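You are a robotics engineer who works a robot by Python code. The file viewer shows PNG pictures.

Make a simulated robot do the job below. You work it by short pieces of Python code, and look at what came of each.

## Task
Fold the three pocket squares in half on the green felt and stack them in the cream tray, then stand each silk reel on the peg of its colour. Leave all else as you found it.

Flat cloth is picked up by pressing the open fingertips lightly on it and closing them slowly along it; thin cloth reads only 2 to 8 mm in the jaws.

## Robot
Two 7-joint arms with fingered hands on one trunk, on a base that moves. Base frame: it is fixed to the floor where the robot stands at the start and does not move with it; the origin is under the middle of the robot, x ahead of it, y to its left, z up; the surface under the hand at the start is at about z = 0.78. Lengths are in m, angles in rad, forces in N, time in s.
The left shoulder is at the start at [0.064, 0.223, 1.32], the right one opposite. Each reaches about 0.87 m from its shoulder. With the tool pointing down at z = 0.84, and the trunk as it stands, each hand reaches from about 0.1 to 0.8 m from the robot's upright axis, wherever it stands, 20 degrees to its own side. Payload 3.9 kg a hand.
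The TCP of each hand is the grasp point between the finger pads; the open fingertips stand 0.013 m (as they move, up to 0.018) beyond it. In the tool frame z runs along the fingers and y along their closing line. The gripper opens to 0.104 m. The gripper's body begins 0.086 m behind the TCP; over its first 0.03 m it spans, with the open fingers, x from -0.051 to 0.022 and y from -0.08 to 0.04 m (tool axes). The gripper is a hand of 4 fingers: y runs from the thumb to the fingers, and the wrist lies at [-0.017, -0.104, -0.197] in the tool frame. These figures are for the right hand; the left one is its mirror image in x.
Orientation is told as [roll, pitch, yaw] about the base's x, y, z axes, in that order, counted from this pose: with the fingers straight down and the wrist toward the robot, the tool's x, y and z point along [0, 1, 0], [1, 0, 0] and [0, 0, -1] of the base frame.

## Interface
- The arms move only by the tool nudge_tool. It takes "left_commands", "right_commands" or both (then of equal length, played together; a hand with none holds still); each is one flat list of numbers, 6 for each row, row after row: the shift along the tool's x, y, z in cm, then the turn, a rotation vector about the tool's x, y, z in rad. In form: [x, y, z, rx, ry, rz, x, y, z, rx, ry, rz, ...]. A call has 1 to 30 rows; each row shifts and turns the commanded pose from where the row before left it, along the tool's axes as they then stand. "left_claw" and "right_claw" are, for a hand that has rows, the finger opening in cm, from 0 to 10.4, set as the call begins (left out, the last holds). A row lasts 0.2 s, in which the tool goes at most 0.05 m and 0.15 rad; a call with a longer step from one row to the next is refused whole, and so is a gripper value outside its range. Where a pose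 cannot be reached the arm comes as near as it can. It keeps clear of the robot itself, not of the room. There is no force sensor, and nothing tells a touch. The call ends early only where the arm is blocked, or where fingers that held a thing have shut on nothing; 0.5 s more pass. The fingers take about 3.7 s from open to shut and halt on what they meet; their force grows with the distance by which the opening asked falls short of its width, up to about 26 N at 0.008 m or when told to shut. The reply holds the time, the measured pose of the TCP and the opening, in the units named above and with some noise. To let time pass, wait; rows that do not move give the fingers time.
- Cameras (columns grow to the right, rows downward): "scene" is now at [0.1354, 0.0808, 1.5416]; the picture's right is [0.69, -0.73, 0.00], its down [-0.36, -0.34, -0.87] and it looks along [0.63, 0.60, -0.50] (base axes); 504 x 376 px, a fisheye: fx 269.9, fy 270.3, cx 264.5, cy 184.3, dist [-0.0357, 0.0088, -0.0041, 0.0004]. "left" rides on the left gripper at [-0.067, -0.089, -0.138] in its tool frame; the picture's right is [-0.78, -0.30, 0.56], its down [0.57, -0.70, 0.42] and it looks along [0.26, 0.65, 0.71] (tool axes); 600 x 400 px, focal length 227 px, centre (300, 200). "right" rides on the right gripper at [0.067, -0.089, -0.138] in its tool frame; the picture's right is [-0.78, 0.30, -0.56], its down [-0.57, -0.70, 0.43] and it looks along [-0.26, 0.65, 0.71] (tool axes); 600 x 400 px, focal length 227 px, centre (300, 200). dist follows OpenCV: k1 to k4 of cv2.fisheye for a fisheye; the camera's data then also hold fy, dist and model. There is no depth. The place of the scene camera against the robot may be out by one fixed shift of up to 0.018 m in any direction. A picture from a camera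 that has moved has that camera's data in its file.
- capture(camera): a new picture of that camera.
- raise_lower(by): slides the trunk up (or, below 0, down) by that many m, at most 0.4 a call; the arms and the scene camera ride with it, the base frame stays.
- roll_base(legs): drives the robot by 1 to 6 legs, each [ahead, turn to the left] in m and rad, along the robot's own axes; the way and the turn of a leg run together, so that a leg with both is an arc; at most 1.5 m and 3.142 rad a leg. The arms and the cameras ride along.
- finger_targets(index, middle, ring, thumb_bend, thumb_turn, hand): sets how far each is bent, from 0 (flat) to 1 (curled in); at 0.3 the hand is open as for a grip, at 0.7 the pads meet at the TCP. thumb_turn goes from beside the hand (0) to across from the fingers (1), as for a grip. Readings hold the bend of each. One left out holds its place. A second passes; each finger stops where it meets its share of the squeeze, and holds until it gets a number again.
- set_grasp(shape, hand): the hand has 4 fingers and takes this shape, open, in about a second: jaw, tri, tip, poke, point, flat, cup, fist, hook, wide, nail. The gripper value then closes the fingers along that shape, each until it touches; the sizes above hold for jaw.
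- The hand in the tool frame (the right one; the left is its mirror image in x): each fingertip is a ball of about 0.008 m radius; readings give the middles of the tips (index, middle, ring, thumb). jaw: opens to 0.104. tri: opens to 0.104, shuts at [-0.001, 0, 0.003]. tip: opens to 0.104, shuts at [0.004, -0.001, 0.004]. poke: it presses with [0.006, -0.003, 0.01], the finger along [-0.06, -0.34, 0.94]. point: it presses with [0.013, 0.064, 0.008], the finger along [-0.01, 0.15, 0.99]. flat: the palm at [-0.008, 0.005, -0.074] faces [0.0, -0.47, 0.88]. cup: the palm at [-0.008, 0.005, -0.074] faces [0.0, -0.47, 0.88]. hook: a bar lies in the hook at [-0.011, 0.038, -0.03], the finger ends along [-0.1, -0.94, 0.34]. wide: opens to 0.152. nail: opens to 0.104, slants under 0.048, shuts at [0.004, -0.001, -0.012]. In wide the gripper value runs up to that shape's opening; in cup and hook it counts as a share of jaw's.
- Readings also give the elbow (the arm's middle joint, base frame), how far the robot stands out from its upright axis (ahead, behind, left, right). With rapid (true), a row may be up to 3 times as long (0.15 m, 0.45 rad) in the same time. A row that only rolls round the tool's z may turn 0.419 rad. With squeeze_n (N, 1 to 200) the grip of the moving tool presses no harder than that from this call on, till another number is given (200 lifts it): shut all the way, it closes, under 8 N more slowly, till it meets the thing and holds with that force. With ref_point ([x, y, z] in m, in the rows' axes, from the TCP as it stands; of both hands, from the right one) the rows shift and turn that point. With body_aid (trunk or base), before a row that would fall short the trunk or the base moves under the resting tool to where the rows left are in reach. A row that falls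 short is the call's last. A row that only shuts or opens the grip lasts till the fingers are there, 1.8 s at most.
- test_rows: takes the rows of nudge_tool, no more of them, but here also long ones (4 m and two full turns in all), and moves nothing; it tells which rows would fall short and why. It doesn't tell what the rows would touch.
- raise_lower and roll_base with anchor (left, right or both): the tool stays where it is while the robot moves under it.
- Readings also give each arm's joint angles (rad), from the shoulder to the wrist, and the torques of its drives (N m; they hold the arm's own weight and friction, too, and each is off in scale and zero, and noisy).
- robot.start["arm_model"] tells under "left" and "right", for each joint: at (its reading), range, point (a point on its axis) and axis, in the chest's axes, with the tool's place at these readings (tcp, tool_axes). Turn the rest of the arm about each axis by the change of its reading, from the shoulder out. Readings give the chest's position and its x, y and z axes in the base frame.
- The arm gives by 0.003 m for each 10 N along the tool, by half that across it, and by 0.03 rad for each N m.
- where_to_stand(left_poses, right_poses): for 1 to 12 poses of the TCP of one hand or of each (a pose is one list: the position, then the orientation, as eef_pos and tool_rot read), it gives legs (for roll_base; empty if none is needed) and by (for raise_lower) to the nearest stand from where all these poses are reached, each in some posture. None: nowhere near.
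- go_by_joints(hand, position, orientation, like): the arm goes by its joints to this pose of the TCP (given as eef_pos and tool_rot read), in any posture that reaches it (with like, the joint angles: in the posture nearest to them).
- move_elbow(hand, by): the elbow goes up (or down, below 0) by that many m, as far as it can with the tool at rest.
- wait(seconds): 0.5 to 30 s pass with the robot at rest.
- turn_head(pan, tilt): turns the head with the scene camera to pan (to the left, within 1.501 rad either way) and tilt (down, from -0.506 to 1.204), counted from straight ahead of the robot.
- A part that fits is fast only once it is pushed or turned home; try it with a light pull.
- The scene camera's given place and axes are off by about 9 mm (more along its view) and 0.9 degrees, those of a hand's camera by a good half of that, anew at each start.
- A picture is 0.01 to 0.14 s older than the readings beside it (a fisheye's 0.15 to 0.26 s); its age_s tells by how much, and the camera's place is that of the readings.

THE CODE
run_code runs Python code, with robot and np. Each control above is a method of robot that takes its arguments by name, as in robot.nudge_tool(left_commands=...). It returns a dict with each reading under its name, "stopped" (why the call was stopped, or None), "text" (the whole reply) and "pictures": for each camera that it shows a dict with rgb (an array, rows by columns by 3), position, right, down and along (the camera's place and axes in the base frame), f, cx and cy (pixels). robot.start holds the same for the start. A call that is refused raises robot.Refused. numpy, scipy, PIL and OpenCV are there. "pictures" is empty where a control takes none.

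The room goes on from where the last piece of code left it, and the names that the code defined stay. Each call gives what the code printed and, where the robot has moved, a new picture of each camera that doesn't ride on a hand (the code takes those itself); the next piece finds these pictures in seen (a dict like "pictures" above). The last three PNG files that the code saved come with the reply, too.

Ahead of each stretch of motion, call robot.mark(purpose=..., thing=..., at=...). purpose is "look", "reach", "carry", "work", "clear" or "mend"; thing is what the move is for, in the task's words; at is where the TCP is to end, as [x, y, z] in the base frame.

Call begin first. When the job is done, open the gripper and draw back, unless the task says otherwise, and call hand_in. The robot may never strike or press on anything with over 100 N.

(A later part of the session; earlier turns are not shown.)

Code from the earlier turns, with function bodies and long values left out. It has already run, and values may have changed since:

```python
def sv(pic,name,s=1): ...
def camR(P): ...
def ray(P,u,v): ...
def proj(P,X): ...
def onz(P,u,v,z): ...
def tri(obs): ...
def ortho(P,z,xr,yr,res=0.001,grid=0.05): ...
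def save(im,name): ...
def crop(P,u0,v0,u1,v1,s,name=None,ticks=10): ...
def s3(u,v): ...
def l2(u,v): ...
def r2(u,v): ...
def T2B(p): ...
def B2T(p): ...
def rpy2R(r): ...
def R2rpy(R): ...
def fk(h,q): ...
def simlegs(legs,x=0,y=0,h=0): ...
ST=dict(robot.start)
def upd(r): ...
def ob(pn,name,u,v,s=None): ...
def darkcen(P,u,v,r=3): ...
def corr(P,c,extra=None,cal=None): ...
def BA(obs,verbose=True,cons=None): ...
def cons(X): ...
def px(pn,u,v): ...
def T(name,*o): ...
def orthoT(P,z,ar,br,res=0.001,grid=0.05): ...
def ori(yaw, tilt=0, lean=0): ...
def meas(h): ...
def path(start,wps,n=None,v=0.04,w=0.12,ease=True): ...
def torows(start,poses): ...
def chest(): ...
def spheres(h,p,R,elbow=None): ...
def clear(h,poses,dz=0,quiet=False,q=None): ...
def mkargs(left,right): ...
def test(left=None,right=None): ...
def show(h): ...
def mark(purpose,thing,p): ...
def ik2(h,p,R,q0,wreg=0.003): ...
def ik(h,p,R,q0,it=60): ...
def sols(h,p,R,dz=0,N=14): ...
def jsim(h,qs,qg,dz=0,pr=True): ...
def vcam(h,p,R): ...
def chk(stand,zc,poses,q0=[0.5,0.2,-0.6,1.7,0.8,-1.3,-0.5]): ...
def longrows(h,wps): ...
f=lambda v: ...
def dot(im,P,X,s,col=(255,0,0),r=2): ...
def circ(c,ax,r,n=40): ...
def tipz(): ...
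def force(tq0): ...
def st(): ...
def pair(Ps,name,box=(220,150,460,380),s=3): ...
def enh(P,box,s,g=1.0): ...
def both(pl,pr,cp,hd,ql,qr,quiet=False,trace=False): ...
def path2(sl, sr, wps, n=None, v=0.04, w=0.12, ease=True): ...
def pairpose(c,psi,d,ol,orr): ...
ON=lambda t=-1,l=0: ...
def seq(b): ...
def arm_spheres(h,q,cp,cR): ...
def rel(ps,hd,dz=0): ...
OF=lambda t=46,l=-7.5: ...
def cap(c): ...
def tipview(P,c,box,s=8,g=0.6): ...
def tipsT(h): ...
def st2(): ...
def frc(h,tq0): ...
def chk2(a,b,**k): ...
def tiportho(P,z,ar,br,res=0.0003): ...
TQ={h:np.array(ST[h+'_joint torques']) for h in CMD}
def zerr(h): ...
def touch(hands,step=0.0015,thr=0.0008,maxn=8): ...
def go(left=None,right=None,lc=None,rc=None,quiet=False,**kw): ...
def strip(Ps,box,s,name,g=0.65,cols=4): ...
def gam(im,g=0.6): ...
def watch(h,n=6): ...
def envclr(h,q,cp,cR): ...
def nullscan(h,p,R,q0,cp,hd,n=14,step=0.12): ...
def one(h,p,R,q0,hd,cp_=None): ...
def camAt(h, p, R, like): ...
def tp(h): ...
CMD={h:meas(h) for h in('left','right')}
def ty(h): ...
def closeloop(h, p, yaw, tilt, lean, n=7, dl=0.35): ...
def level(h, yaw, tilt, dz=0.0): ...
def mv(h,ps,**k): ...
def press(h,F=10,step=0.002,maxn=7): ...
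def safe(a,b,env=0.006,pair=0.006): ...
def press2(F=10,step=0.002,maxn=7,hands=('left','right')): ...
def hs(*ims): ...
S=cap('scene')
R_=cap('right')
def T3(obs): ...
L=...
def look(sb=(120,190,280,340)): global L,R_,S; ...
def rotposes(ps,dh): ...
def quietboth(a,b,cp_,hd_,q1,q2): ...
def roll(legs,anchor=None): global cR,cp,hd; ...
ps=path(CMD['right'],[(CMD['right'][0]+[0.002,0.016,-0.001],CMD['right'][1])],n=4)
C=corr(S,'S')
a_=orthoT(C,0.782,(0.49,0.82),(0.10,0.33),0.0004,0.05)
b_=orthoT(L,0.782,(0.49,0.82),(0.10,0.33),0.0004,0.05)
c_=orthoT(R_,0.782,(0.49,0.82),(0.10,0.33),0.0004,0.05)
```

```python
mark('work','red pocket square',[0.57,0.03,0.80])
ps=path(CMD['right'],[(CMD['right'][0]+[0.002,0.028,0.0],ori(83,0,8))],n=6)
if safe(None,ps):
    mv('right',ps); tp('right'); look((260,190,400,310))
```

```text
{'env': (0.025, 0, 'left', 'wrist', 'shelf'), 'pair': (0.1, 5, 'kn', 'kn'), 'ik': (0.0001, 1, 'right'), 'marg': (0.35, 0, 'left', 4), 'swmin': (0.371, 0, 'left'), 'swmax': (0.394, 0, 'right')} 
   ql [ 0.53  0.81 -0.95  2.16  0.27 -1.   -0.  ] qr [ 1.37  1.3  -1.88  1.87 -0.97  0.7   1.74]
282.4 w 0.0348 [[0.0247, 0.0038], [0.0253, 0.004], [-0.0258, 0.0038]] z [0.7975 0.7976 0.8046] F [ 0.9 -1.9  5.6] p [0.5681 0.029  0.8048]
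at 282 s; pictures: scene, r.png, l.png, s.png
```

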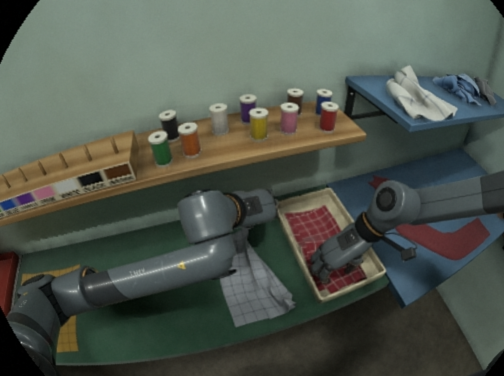

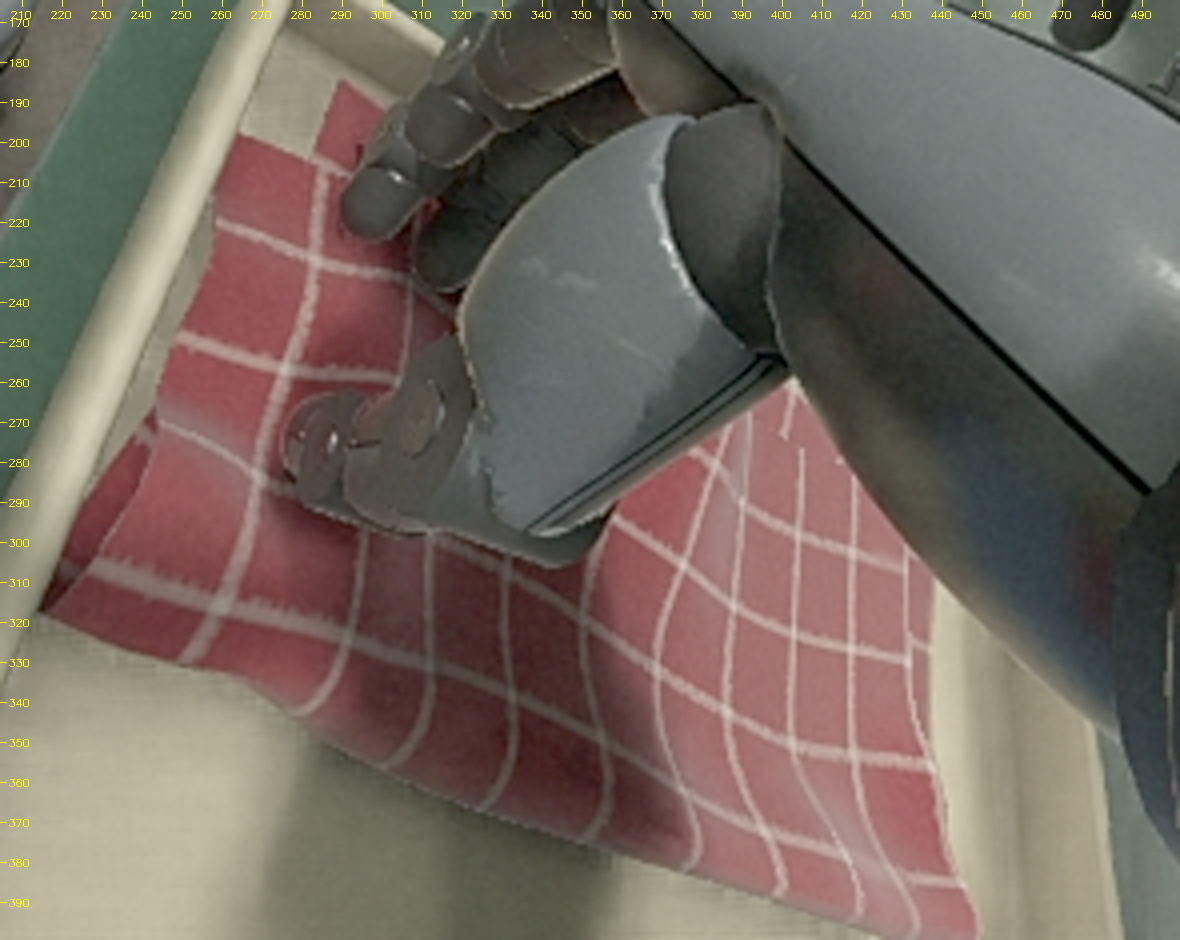

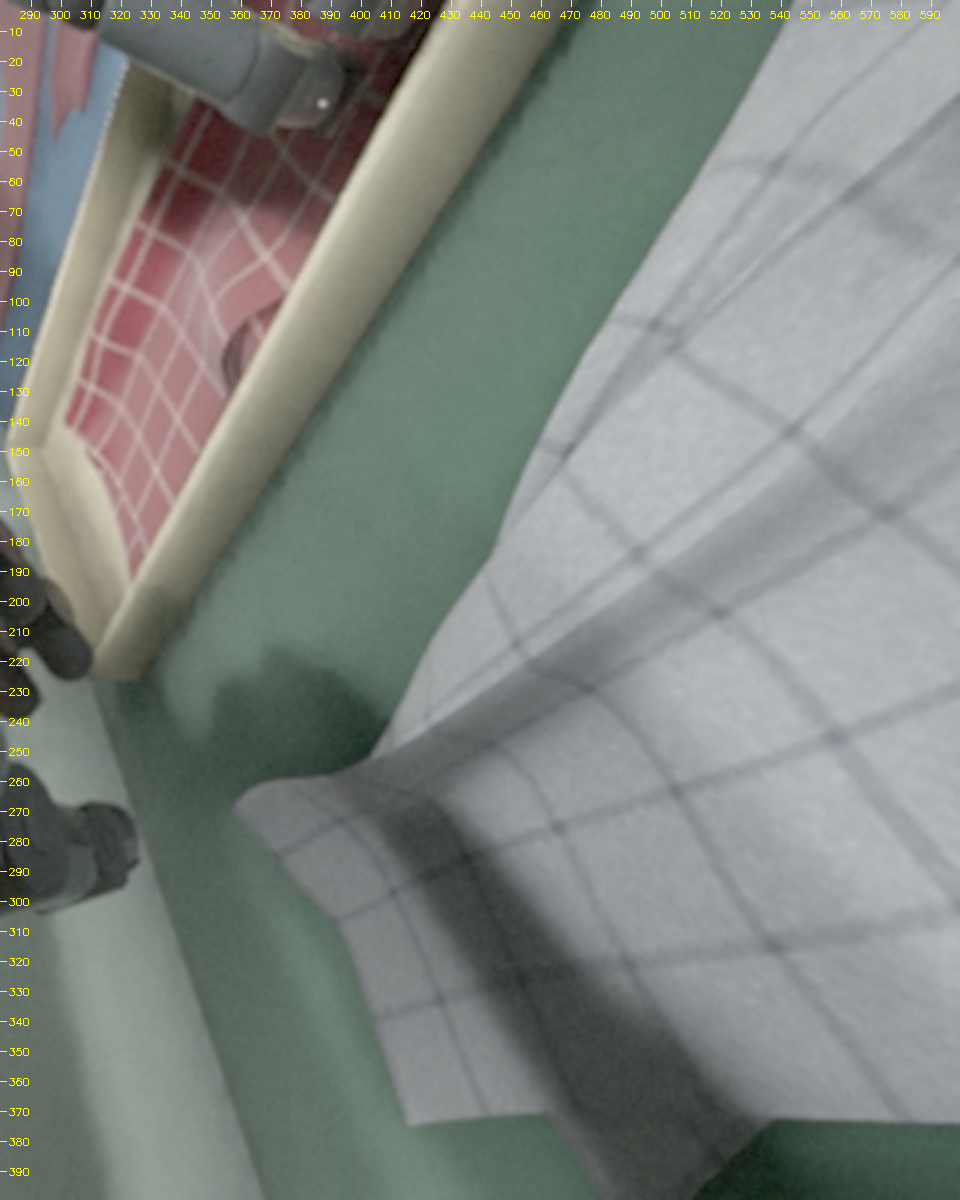

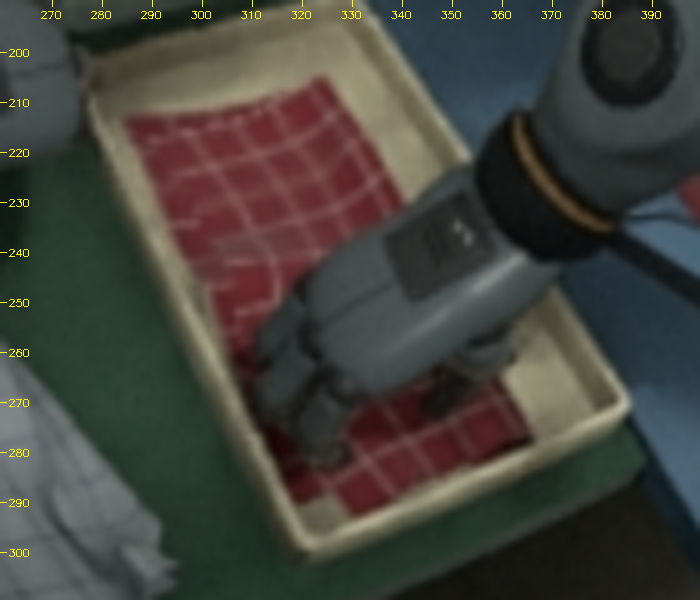

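```python
print('low',B2T(onz(R_,290,185,0.785)).round(3),'up',B2T(onz(R_,264,198,0.787)).round(3),'wall',[B2T(onz(R_,*uv,0.783)).round(3) for uv in [(277,172),(302,191)]],'rim',B2T(onz(R_,315,175,0.801)).round(3))
ps=path(CMD['right'],[(CMD['right'][0]+[0.005,0.013,0.001],ori(83,0,8))],n=4)
if safe(None,ps):
    mv('right',ps); tp('right'); look((260,190,400,310))
```

```text
low [0.548 0.084 0.785] up [0.53  0.058 0.787] wall [array([0.533, 0.091, 0.783]), array([0.563, 0.087, 0.783])] rim [0.562 0.098 0.801]
{'env': (0.025, 0, 'left', 'wrist', 'shelf'), 'pair': (0.088, 3, 'kn', 'kn'), 'ik': (0.0001, 2, 'right'), 'marg': (0.35, 0, 'left', 4), 'swmin': (0.371, 0, 'left'), 'swmax': (0.391, 3, 'right')} 
   ql [ 0.53  0.81 -0.96  2.16  0.27 -1.   -0.  ] qr [ 1.43  1.26 -1.94  1.87 -0.94  0.67  1.75]
283.7 w 0.0338 [[0.026, 0.0035], [0.0219, 0.0036], [-0.0258, 0.0038]] z [0.7976 0.7984 0.8044] F [-2.7 -6.1  7.1] p [0.5714 0.0404 0.8047]
at 284 s; pictures: scene, r.png, l.png, s.png
```

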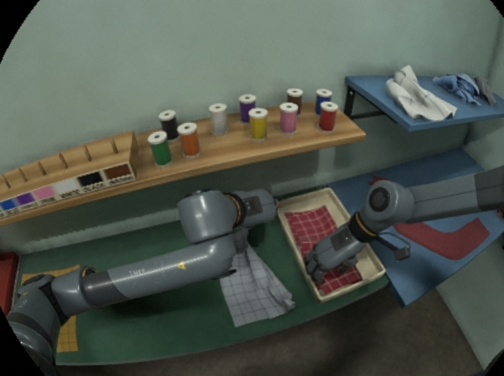

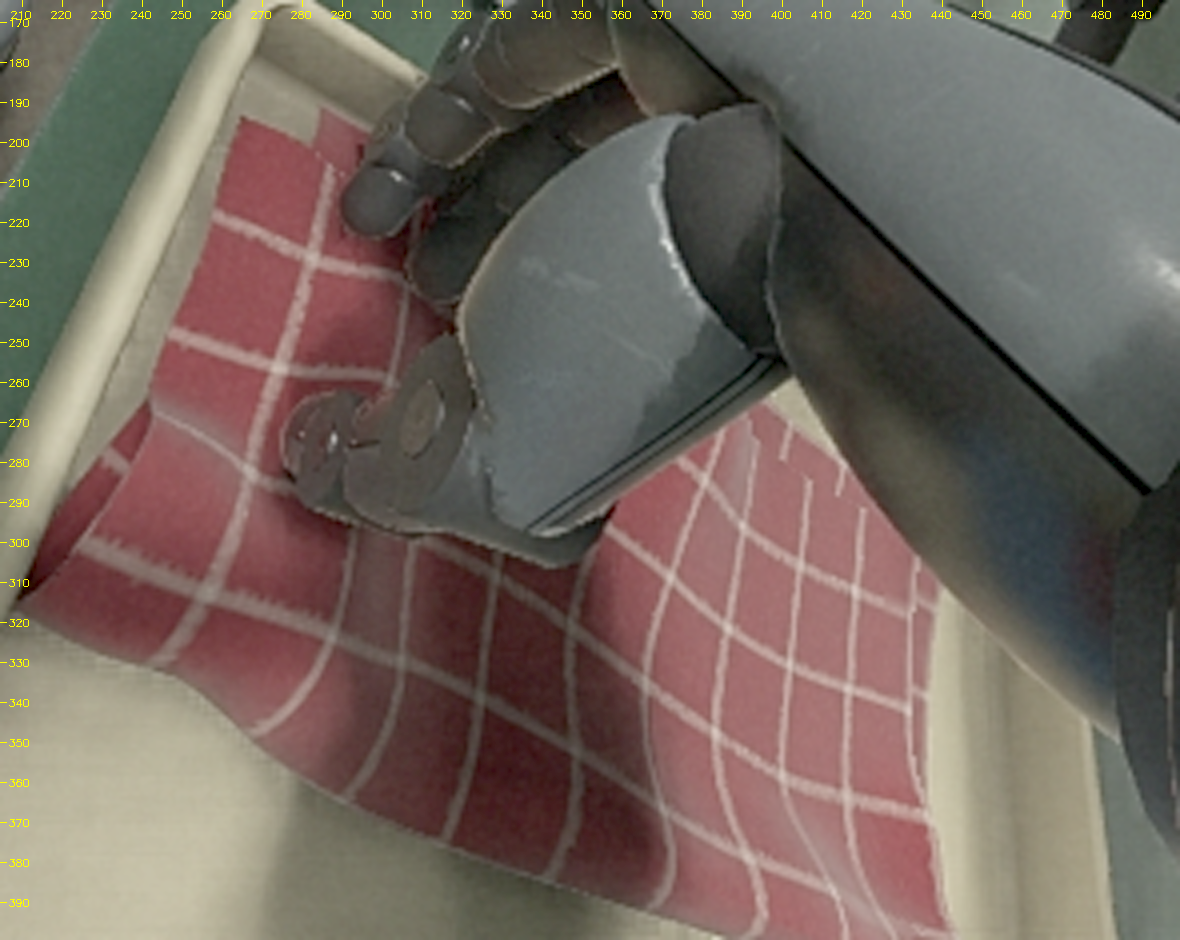

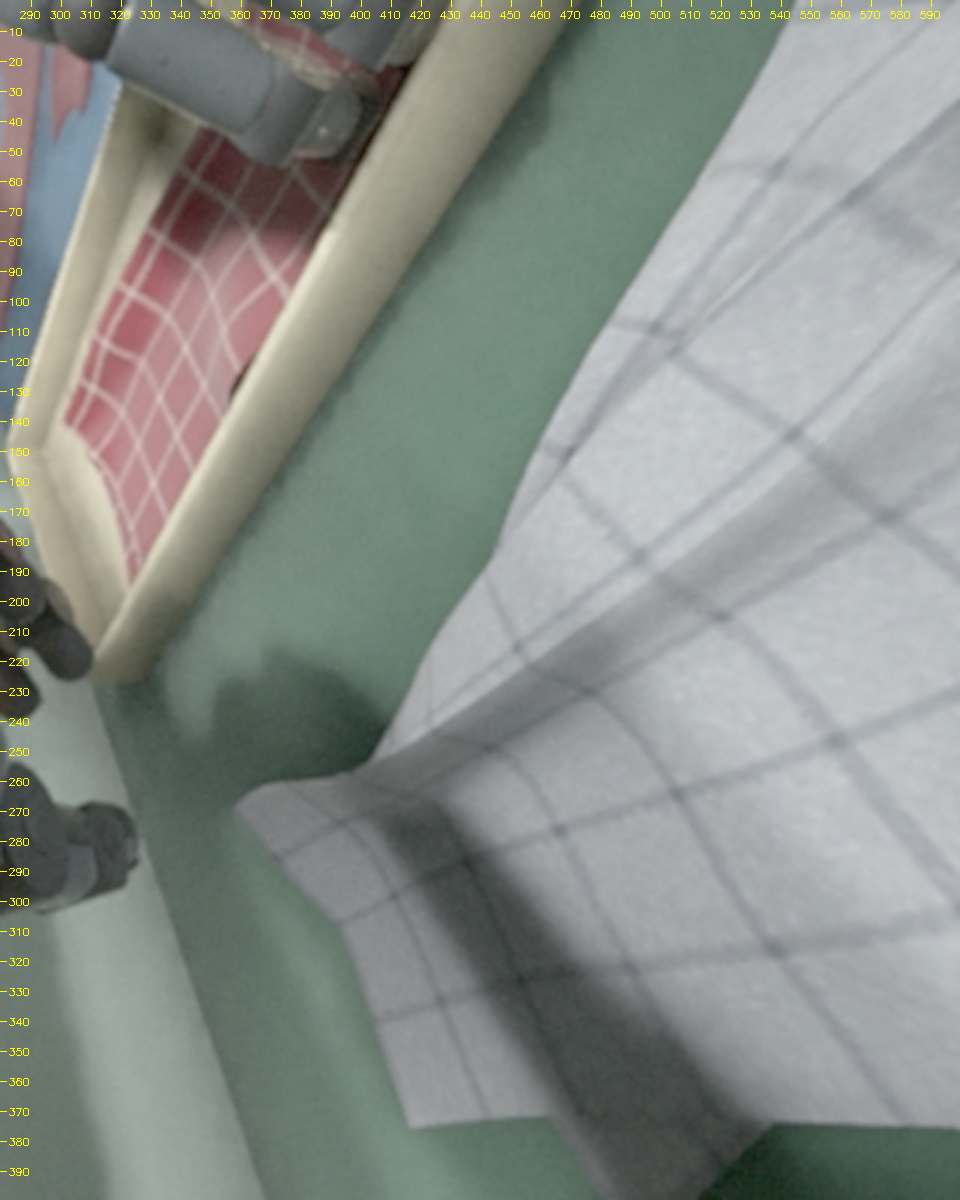

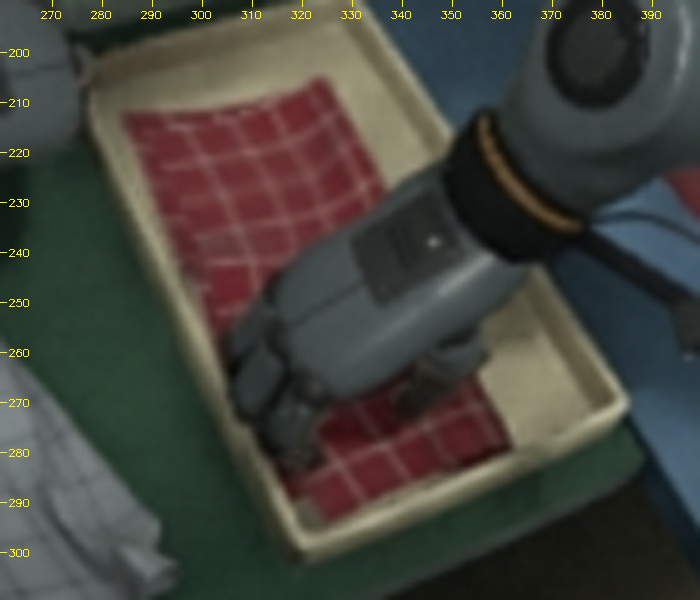

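```python
print('low',B2T(onz(R_,285,192,0.785)).round(3),'up',B2T(onz(R_,265,193.5,0.787)).round(3))
L0=L
pr=CMD['right'][0]
wps=[((np.array([0.750,0.172,0.863]),ori(-86,35.5,0)),(pr+[0,-0.003,0.022],ori(83,0,7))),
     ((np.array([0.750,0.182,0.85]),ori(-87,32,0)),(np.array([0.565,0.065,0.862]),ori(81,0,4))),
     ((np.array([0.752,0.190,0.832]),ori(-88,28,0)),(np.array([0.555,0.12,0.865]),ori(84,0,2)))]
a,b=path2(CMD['left'],CMD['right'],wps,n=8)
ok=safe(a,b); print(ok); t=robot.test_rows(**mkargs(a,b))['text']; print(t[:100])
if ok and t.startswith('every'):
    mark('reach','grey pocket square',wps[-1][0][0])
    go(a,b,lc=3.8,rc=3.8); look((200,190,400,340))
```

```text
low [0.55  0.086 0.785] up [0.533 0.073 0.787]
{'env': (0.01, 7, 'left', 'wrist', 'shelf'), 'pair': (0.081, 7, 'palm2', 'kn'), 'ik': (0.0001, 1, 'right'), 'marg': (0.35, 0, 'left', 4), 'swmin': (0.348, 7, 'right'), 'swmax': (0.39, 0, 'right')} 
   ql [ 0.52  0.88 -0.94  2.12  0.49 -0.92 -0.08] qr [ 1.49  1.26 -1.84  2.04 -0.94  0.67  1.93]
True
every row is in reach
left fingertips at the last pose, as now bent (base frame): [[0.682, 0.348, 0.
left t 285.7 pos [0.7525 0.1903 0.8322] err [0.0005 0.0003 0.0002] rot [-0.001  0.004 -0.002] w 0.0382 tq [12.5, 2.46, 6.23, 4.77, -1.25, 0.6, 0.19]
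right t 285.7 pos [0.5557 0.1197 0.8649] err [ 0.0007 -0.0003 -0.0001] rot [0.002 0.004 0.   ] w 0.0388 tq [13.47, 2.33, 7.22, -0.54, 0.88, -0.13, -0.03]
at 286 s; pictures: scene, r.png, l.png, s.png
```

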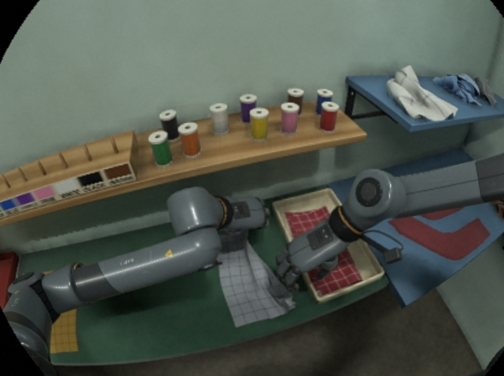

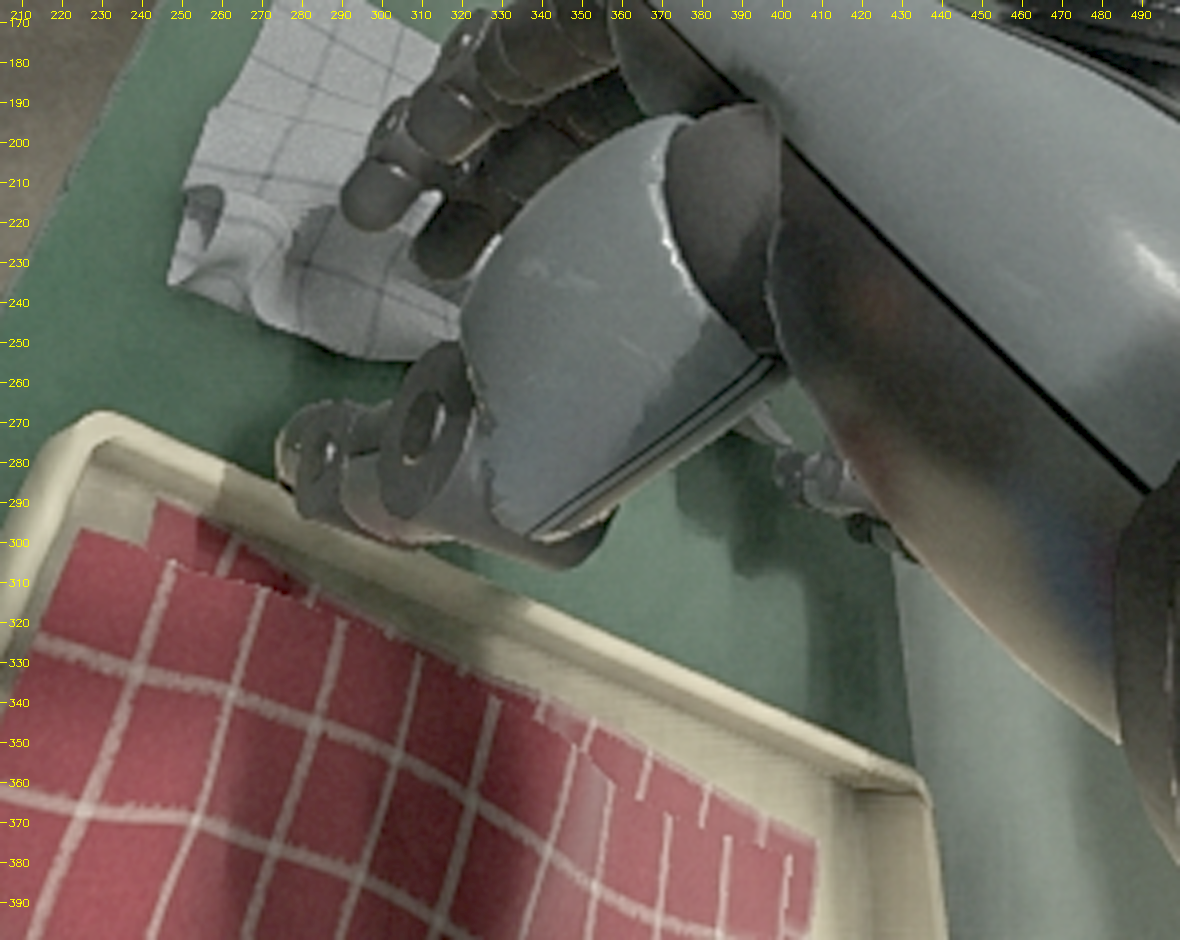

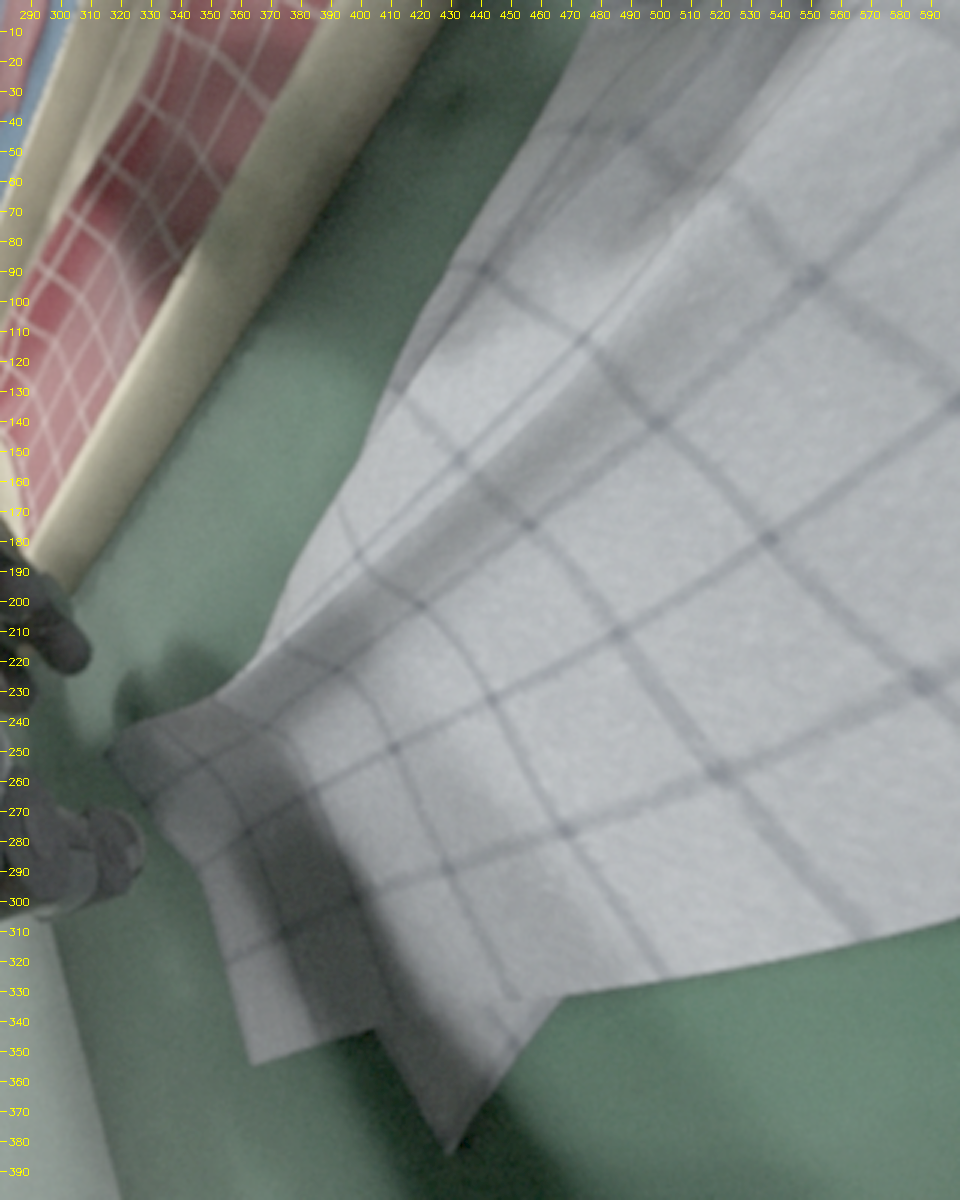

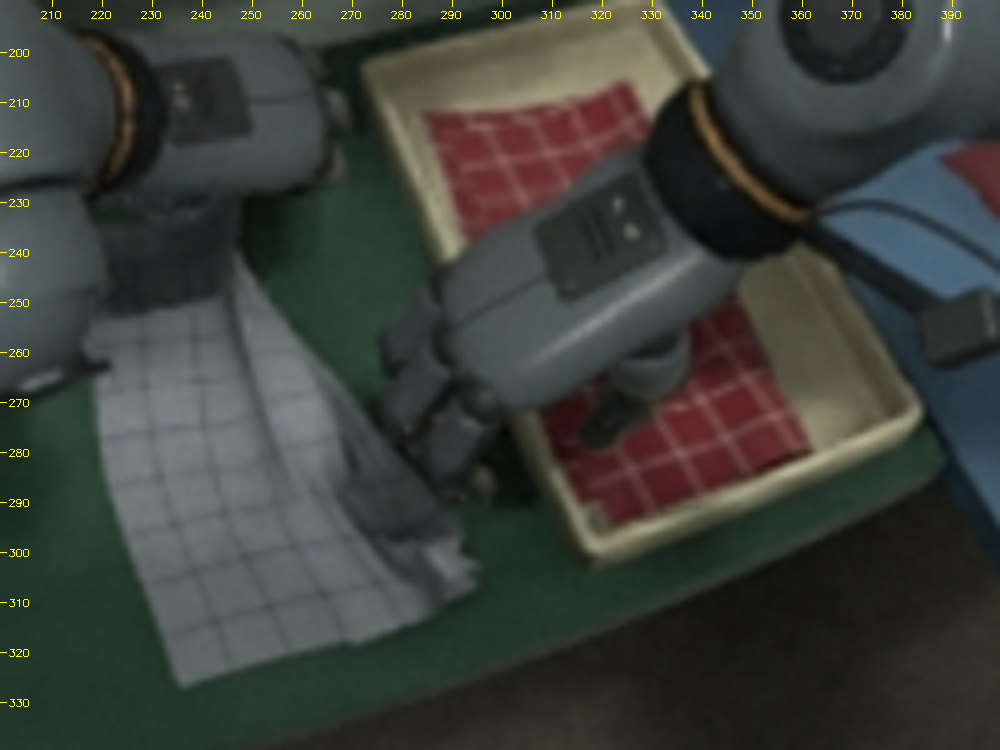

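```python
for n,p0,p1 in [('tip',(357.5,269),(315,251)),('C0L3',(374,286),(329,267)),('C0L2',(392,308),(346,288)),('C0L1',(404,341),(355,320)),('C0L0',(416,376),(364,354.5)),('C1top',(381,261),(334,240)),('C1L3',(396,275),(349,254)),('C1L2',(411,298.5),(363,277)),('C2L2',(436,287),(385,265)),('C3L3',(445,249),(393,223)),('C3L2',(466,277),(411,249)),('C4L3',(477,230),(421,202)),('C4L4',(453,216),(399,184)),('C5L3',(521,205),(457,175)),('C5L4',(493,185),(434,153))]:
    print(n,T3([(L0,*p0),(L,*p1)]))
print(np.array(ST['left_fingertips']).round(3))
for tl in (14,17,20,23):
    Rl=ori(-88,tl,0); ps=path(CMD['left'],[(np.array([0.752,0.192,0.799]),Rl)],n=4); print(tl,(Rl@np.array(ST['left_fingertips']).T).T.round(3).tolist()); safe(ps,None)
```

```text
tip [0.775 0.181 0.801]
C0L3 [0.771 0.199 0.796]
C0L2 [0.772 0.218 0.787]
C0L1 [0.778 0.242 0.785]
C0L0 [0.786 0.264 0.782]
C1top [0.744 0.19  0.803]
C1L3 [0.747 0.201 0.791]
C1L2 [0.753 0.219 0.782]
C2L2 [0.735 0.218 0.772]
C3L3 [0.701 0.206 0.788]
C3L2 [0.705 0.224 0.781]
C4L3 [0.679 0.207 0.785]
C4L4 [0.673 0.201 0.807]
C5L3 [0.654 0.208 0.784]
C5L4 [0.65  0.199 0.801]
[[-0.009  0.027  0.004]
 [ 0.011  0.027  0.004]
 [ 0.032  0.026  0.001]
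 [ 0.    -0.028  0.002]]
14 [[-0.007, -0.028, -0.006], [0.012, -0.027, -0.001], [0.032, -0.025, 0.007], [-0.0, 0.028, -0.003]]
{'env': (0.006, 1, 'left', 'wrist', 'shelf'), 'pair': (0.087, 0, 'palm2', 'kn'), 'ik': (0.0001, 1, 'right'), 'marg': (0.41, 0, 'left', 4), 'swmin': (0.347, 0, 'right'), 'swmax': (0.43, 3, 'left')} 
   ql [ 0.59  0.87 -0.93  2.01  0.84 -0.9  -0.16] qr [ 1.56  1.26 -1.92  2.05 -0.89  0.64  1.89]
17 [[-0.007, -0.028, -0.006], [0.012, -0.027, -0.0], [0.032, -0.025, 0.008], [-0.0, 0.028, -0.003]]
{'env': (0.008, 0, 'left', 'wrist', 'shelf'), 'pair': (0.086, 0, 'palm2', 'kn'), 'ik': (0.0001, 1, 'right'), 'marg': (0.41, 0, 'left', 4), 'swmin': (0.347, 0, 'right'), 'swmax': (0.423, 3, 'left')} 
   ql [ 0.57  0.87 -0.94  2.02  0.75 -0.89 -0.14] qr [ 1.56  1.26 -1.92  2.05 -0.89  0.64  1.89]
20 [[-0.006, -0.028, -0.006], [0.012, -0.027, 0.0], [0.031, -0.025, 0.01], [-0.0, 0.028, -0.003]]
{'env': (0.01, 0, 'left', 'wrist', 'shelf'), 'pair': (0.085, 0, 'palm2', 'kn'), 'ik': (0.0001, 1, 'right'), 'marg': (0.41, 0, 'left', 4), 'swmin': (0.347, 0, 'right'), 'swmax': (0.416, 3, 'left')} 
   ql [ 0.54  0.87 -0.95  2.04  0.66 -0.88 -0.12] qr [ 1.56  1.26 -1.92  2.05 -0.89  0.64  1.89]
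23 [[-0.006, -0.028, -0.007], [0.012, -0.027, 0.001], [0.031, -0.025, 0.012], [0.0, 0.028, -0.003]]
{'env': (0.012, 0, 'left', 'wrist', 'shelf'), 'pair': (0.084, 0, 'palm2', 'kn'), 'ik': (0.0001, 1, 'right'), 'marg': (0.4, 0, 'left', 4), 'swmin': (0.347, 0, 'right'), 'swmax': (0.41, 3, 'left')} 
   ql [ 0.52  0.86 -0.95  2.05  0.57 -0.87 -0.1 ] qr [ 1.56  1.26 -1.92  2.05 -0.89  0.64  1.89]
at 286 s; pictures: none, as the robot has not moved
```

```python
Rl=ori(-90,17,0); pl=np.array([0.752,0.192,0.7985]); ps=path(CMD['left'],[(pl,Rl)],n=5)
if safe(ps,None):
    mark('reach','grey pocket square',pl)
    TQ['left']=np.array(ST['left_joint torques'])
    mv('left',ps); print(zerr('left')); tp('left')
    L=cap('left'); save(gam(crop(L,260,170,460,400,4,None),0.55),'l0.png')
```

```text
{'env': (0.007, 1, 'left', 'wrist', 'shelf'), 'pair': (0.083, 0, 'palm2', 'kn'), 'ik': (0.0001, 1, 'right'), 'marg': (0.4, 0, 'left', 4), 'swmin': (0.347, 0, 'right'), 'swmax': (0.426, 4, 'left')} 
   ql [ 0.58  0.88 -0.95  2.02  0.79 -0.89 -0.18] qr [ 1.53  1.26 -1.9   2.05 -0.91  0.65  1.9 ]
0.0006000000000000449
287.2 w 0.0382 [[0.0273, 0.0038], [0.0273, 0.0038], [-0.0283, 0.0025]] z [0.7927 0.7986 0.7968] F [-0.1 -2.7 -1.4] p [0.7526 0.192  0.7991]
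at 287 s; pictures: scene, l0.png
```

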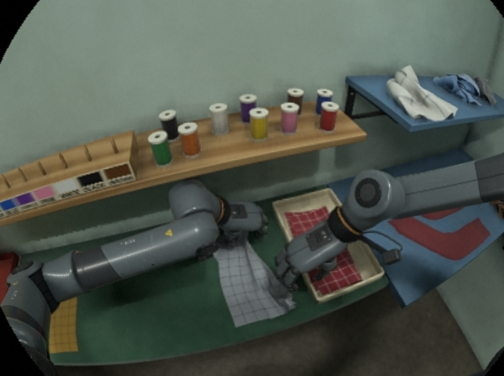

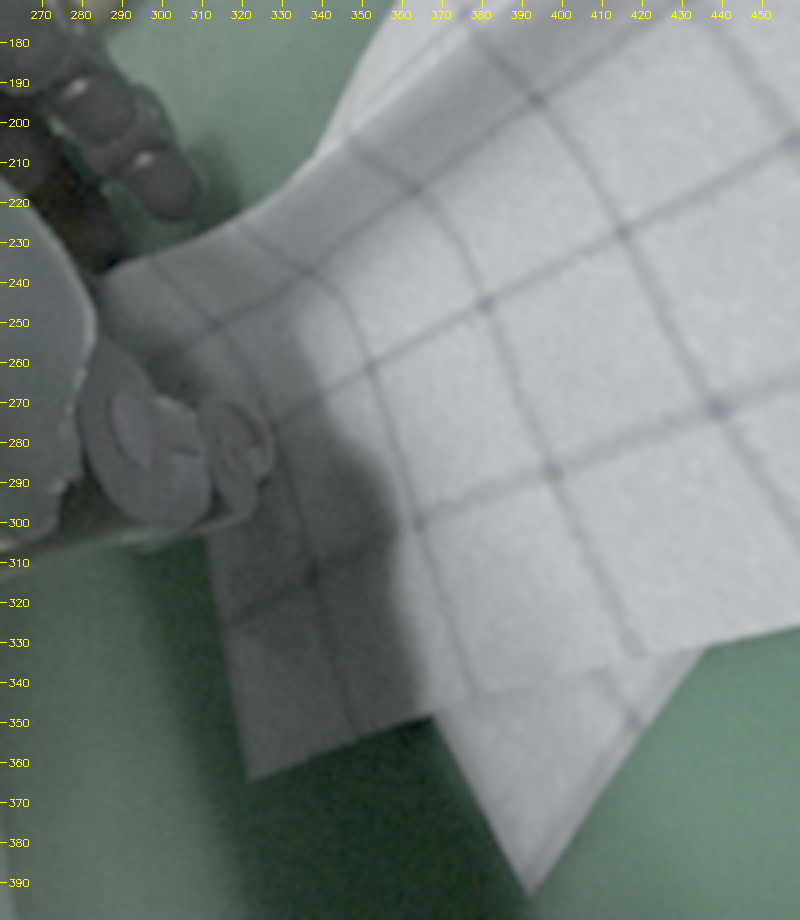

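```python
mark('work','grey pocket square',pl)
film=[]
mv('left',[(pl-[0,0,0.0015],Rl)],c=0); tp('left'); watch('left',4)
L=cap('left'); save(gam(crop(L,260,170,460,400,4,None),0.55),'l0.png')
```

```text
287.8 w 0.0294 [[0.0219, 0.0043], [0.0212, 0.0041], [-0.0215, 0.0032]] z [0.7904 0.7966 0.7946] F [-1.5  1.1  0.9] p [0.7528 0.1921 0.7975]
288.3 0.0152 [[-0.0082, 0.016, 0.005], [0.0107, 0.0122, 0.0042], [-0.0002, -0.0173, 0.0029]] [0.7904 0.7967 0.7948] [-0.3 -0.9 -0.7]
288.9 0.0 [[-0.0086, 0.0088, 0.0043], [0.0109, 0.0043, 0.0048], [-0.0002, -0.0101, 0.003]] [0.7909 0.7962 0.7947] [ 0.1 -2.2 -2. ]
289.5 0.0 [[-0.0074, 0.0051, 0.0052], [0.0112, 0.0029, 0.0045], [-0.0005, -0.01, 0.0039]] [0.7908 0.797  0.7941] [-0.7 -1.5  0. ]
at 289 s; pictures: scene, l0.png
```

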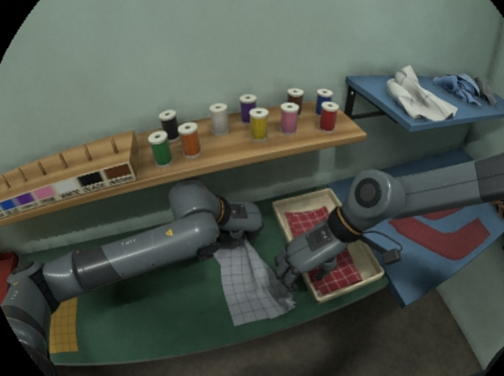

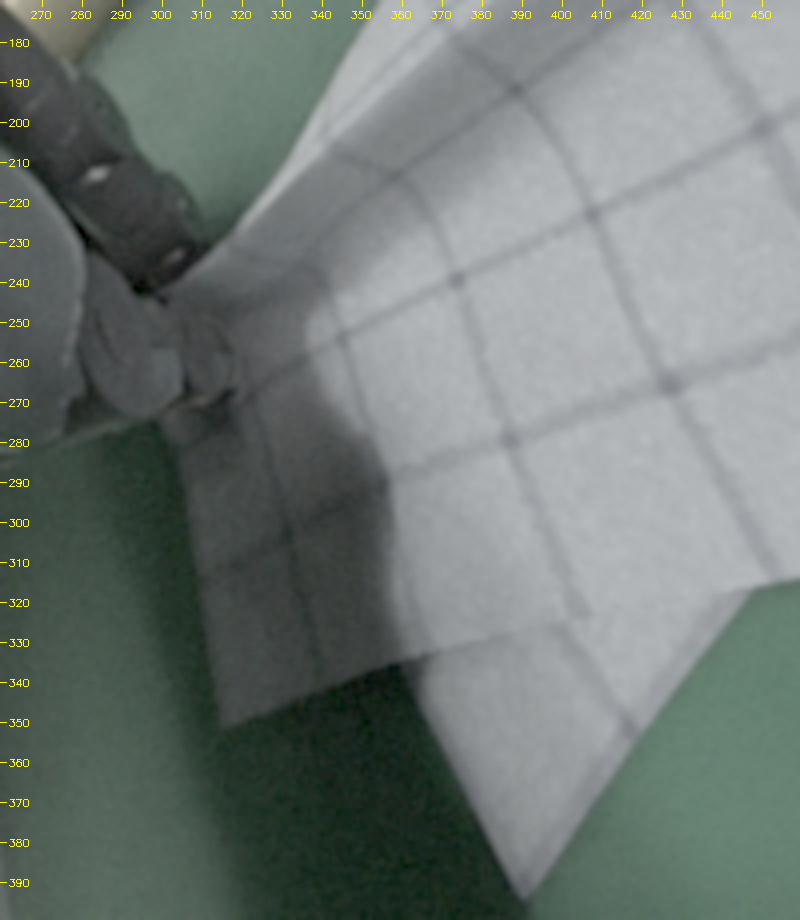

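```python
wl=[(np.array([0.752,0.194,0.825]),ori(-89,27,0)),(np.array([0.755,0.205,0.87]),ori(-86,38,0)),(np.array([0.758,0.215,0.91]),ori(-84,45,0))]
a=path(CMD['left'],wl,n=9)
ok=safe(a,None); t=robot.test_rows(**mkargs(a,None))['text']; print(ok,t[:60])
if ok and t.startswith('every'):
    mark('work','grey pocket square',wl[-1][0])
    go(a,None); look((190,190,350,340)); sv(R_,'r.png',2)
```

```text
{'env': (0.01, 2, 'left', 'wrist', 'shelf'), 'pair': (0.076, 5, 'palm2', 'kn'), 'ik': (0.0001, 1, 'right'), 'marg': (0.2, 8, 'left', 4), 'swmin': (0.325, 8, 'left'), 'swmax': (0.422, 0, 'left')} 
   ql [ 0.43  0.96 -0.87  2.31  0.13 -0.97  0.02] qr [ 1.48  1.27 -1.83  2.04 -0.95  0.67  1.93]
True every row is in reach
left fingertips at the last pose, as n
left t 291.8 pos [0.7586 0.2153 0.9104] err [0.0006 0.0003 0.0004] rot [ 0.001 -0.001  0.   ] w 0.0 tq [11.27, 2.69, 5.53, 4.77, -1.35, 0.54, 0.09]
at 292 s; pictures: scene, l.png, s.png, r.png
```

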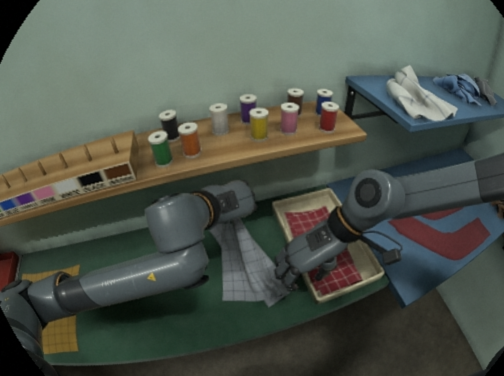

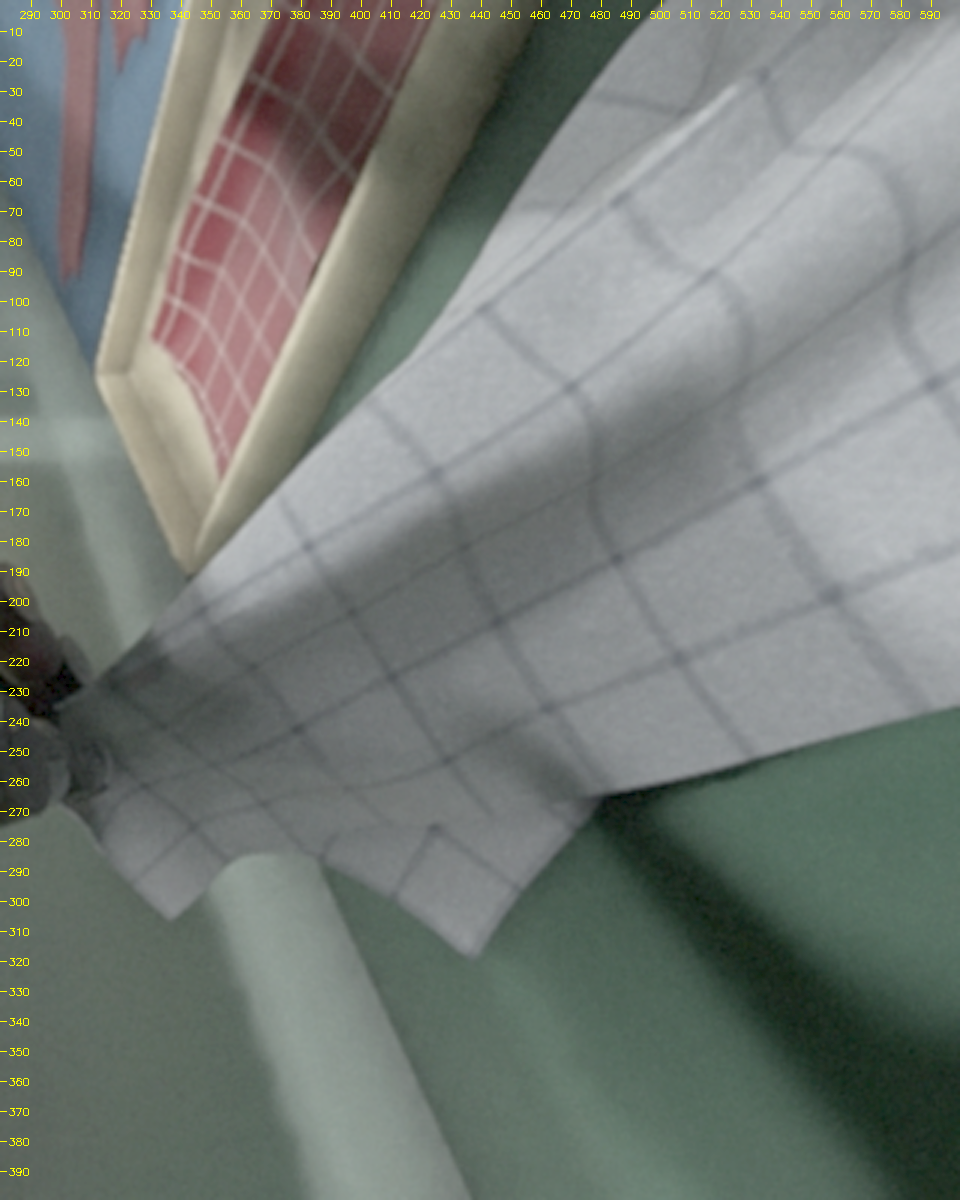

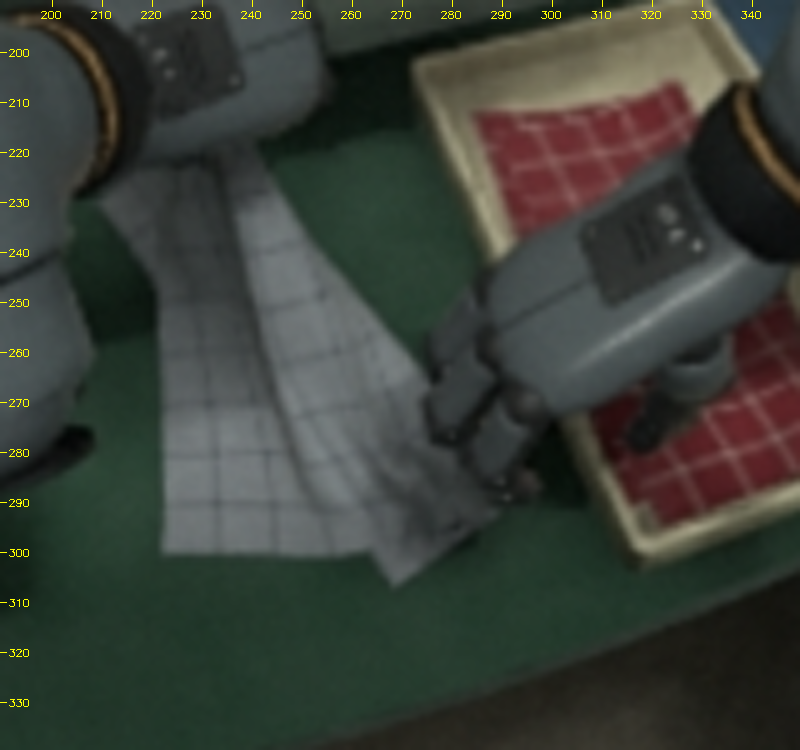

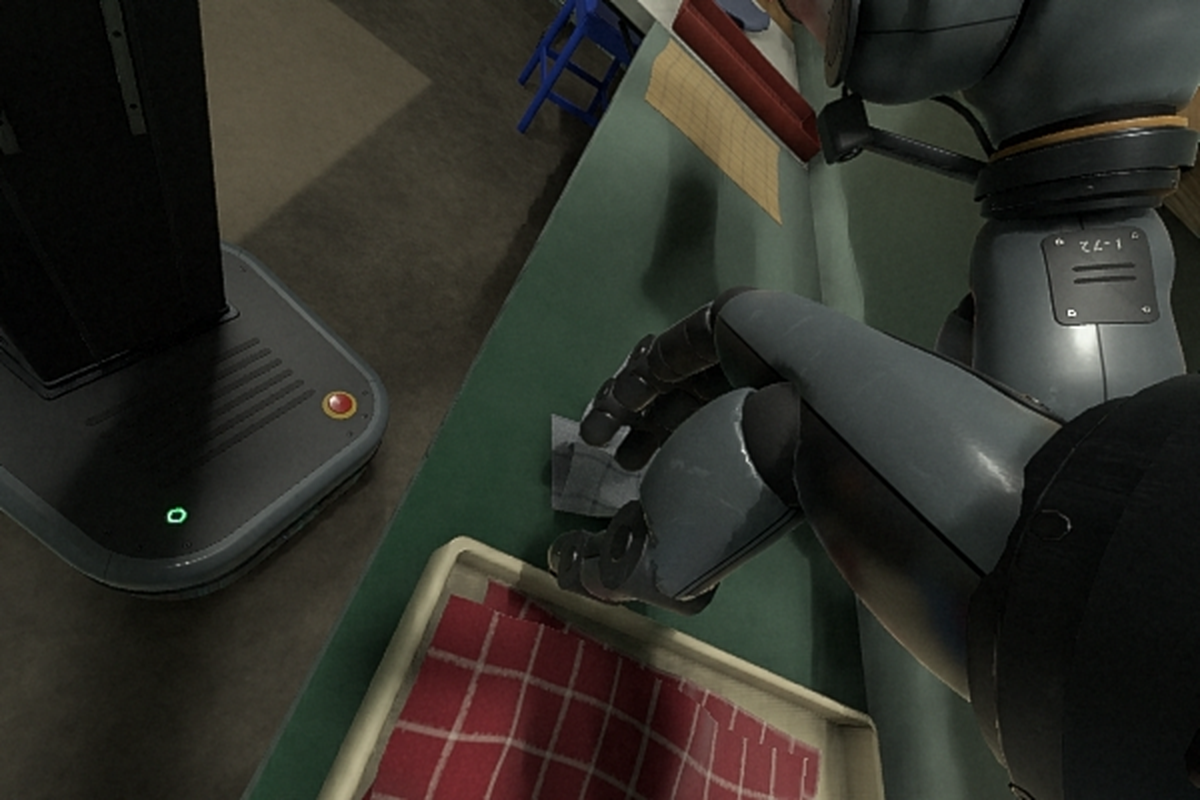

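```python
C=corr(S,'S')
imgs=[cap('scene') for i in range(6)]
Sm=dict(S); Sm['rgb']=np.mean([p['rgb'] for p in imgs],0).astype(np.uint8)
im=crop(Sm,210,225,305,315,11); g=im.astype(float); g=np.clip((g-40)/(140-40),0,1)*255; save(g.astype(np.uint8),'s.png')
Cm=corr(Sm,'S')
a_=orthoT(Cm,0.785,(0.53,0.78),(0.10,0.33),0.0003,0.05); b_=orthoT(L,0.785,(0.53,0.78),(0.10,0.33),0.0003,0.05)
save(gam(np.hstack([a_,b_]),0.7),'o.png')
save(gam(crop(R_,265,190,345,275,10,None),0.6),'r.png')
```

```text
at 292 s; pictures: s.png, o.png, r.png
```

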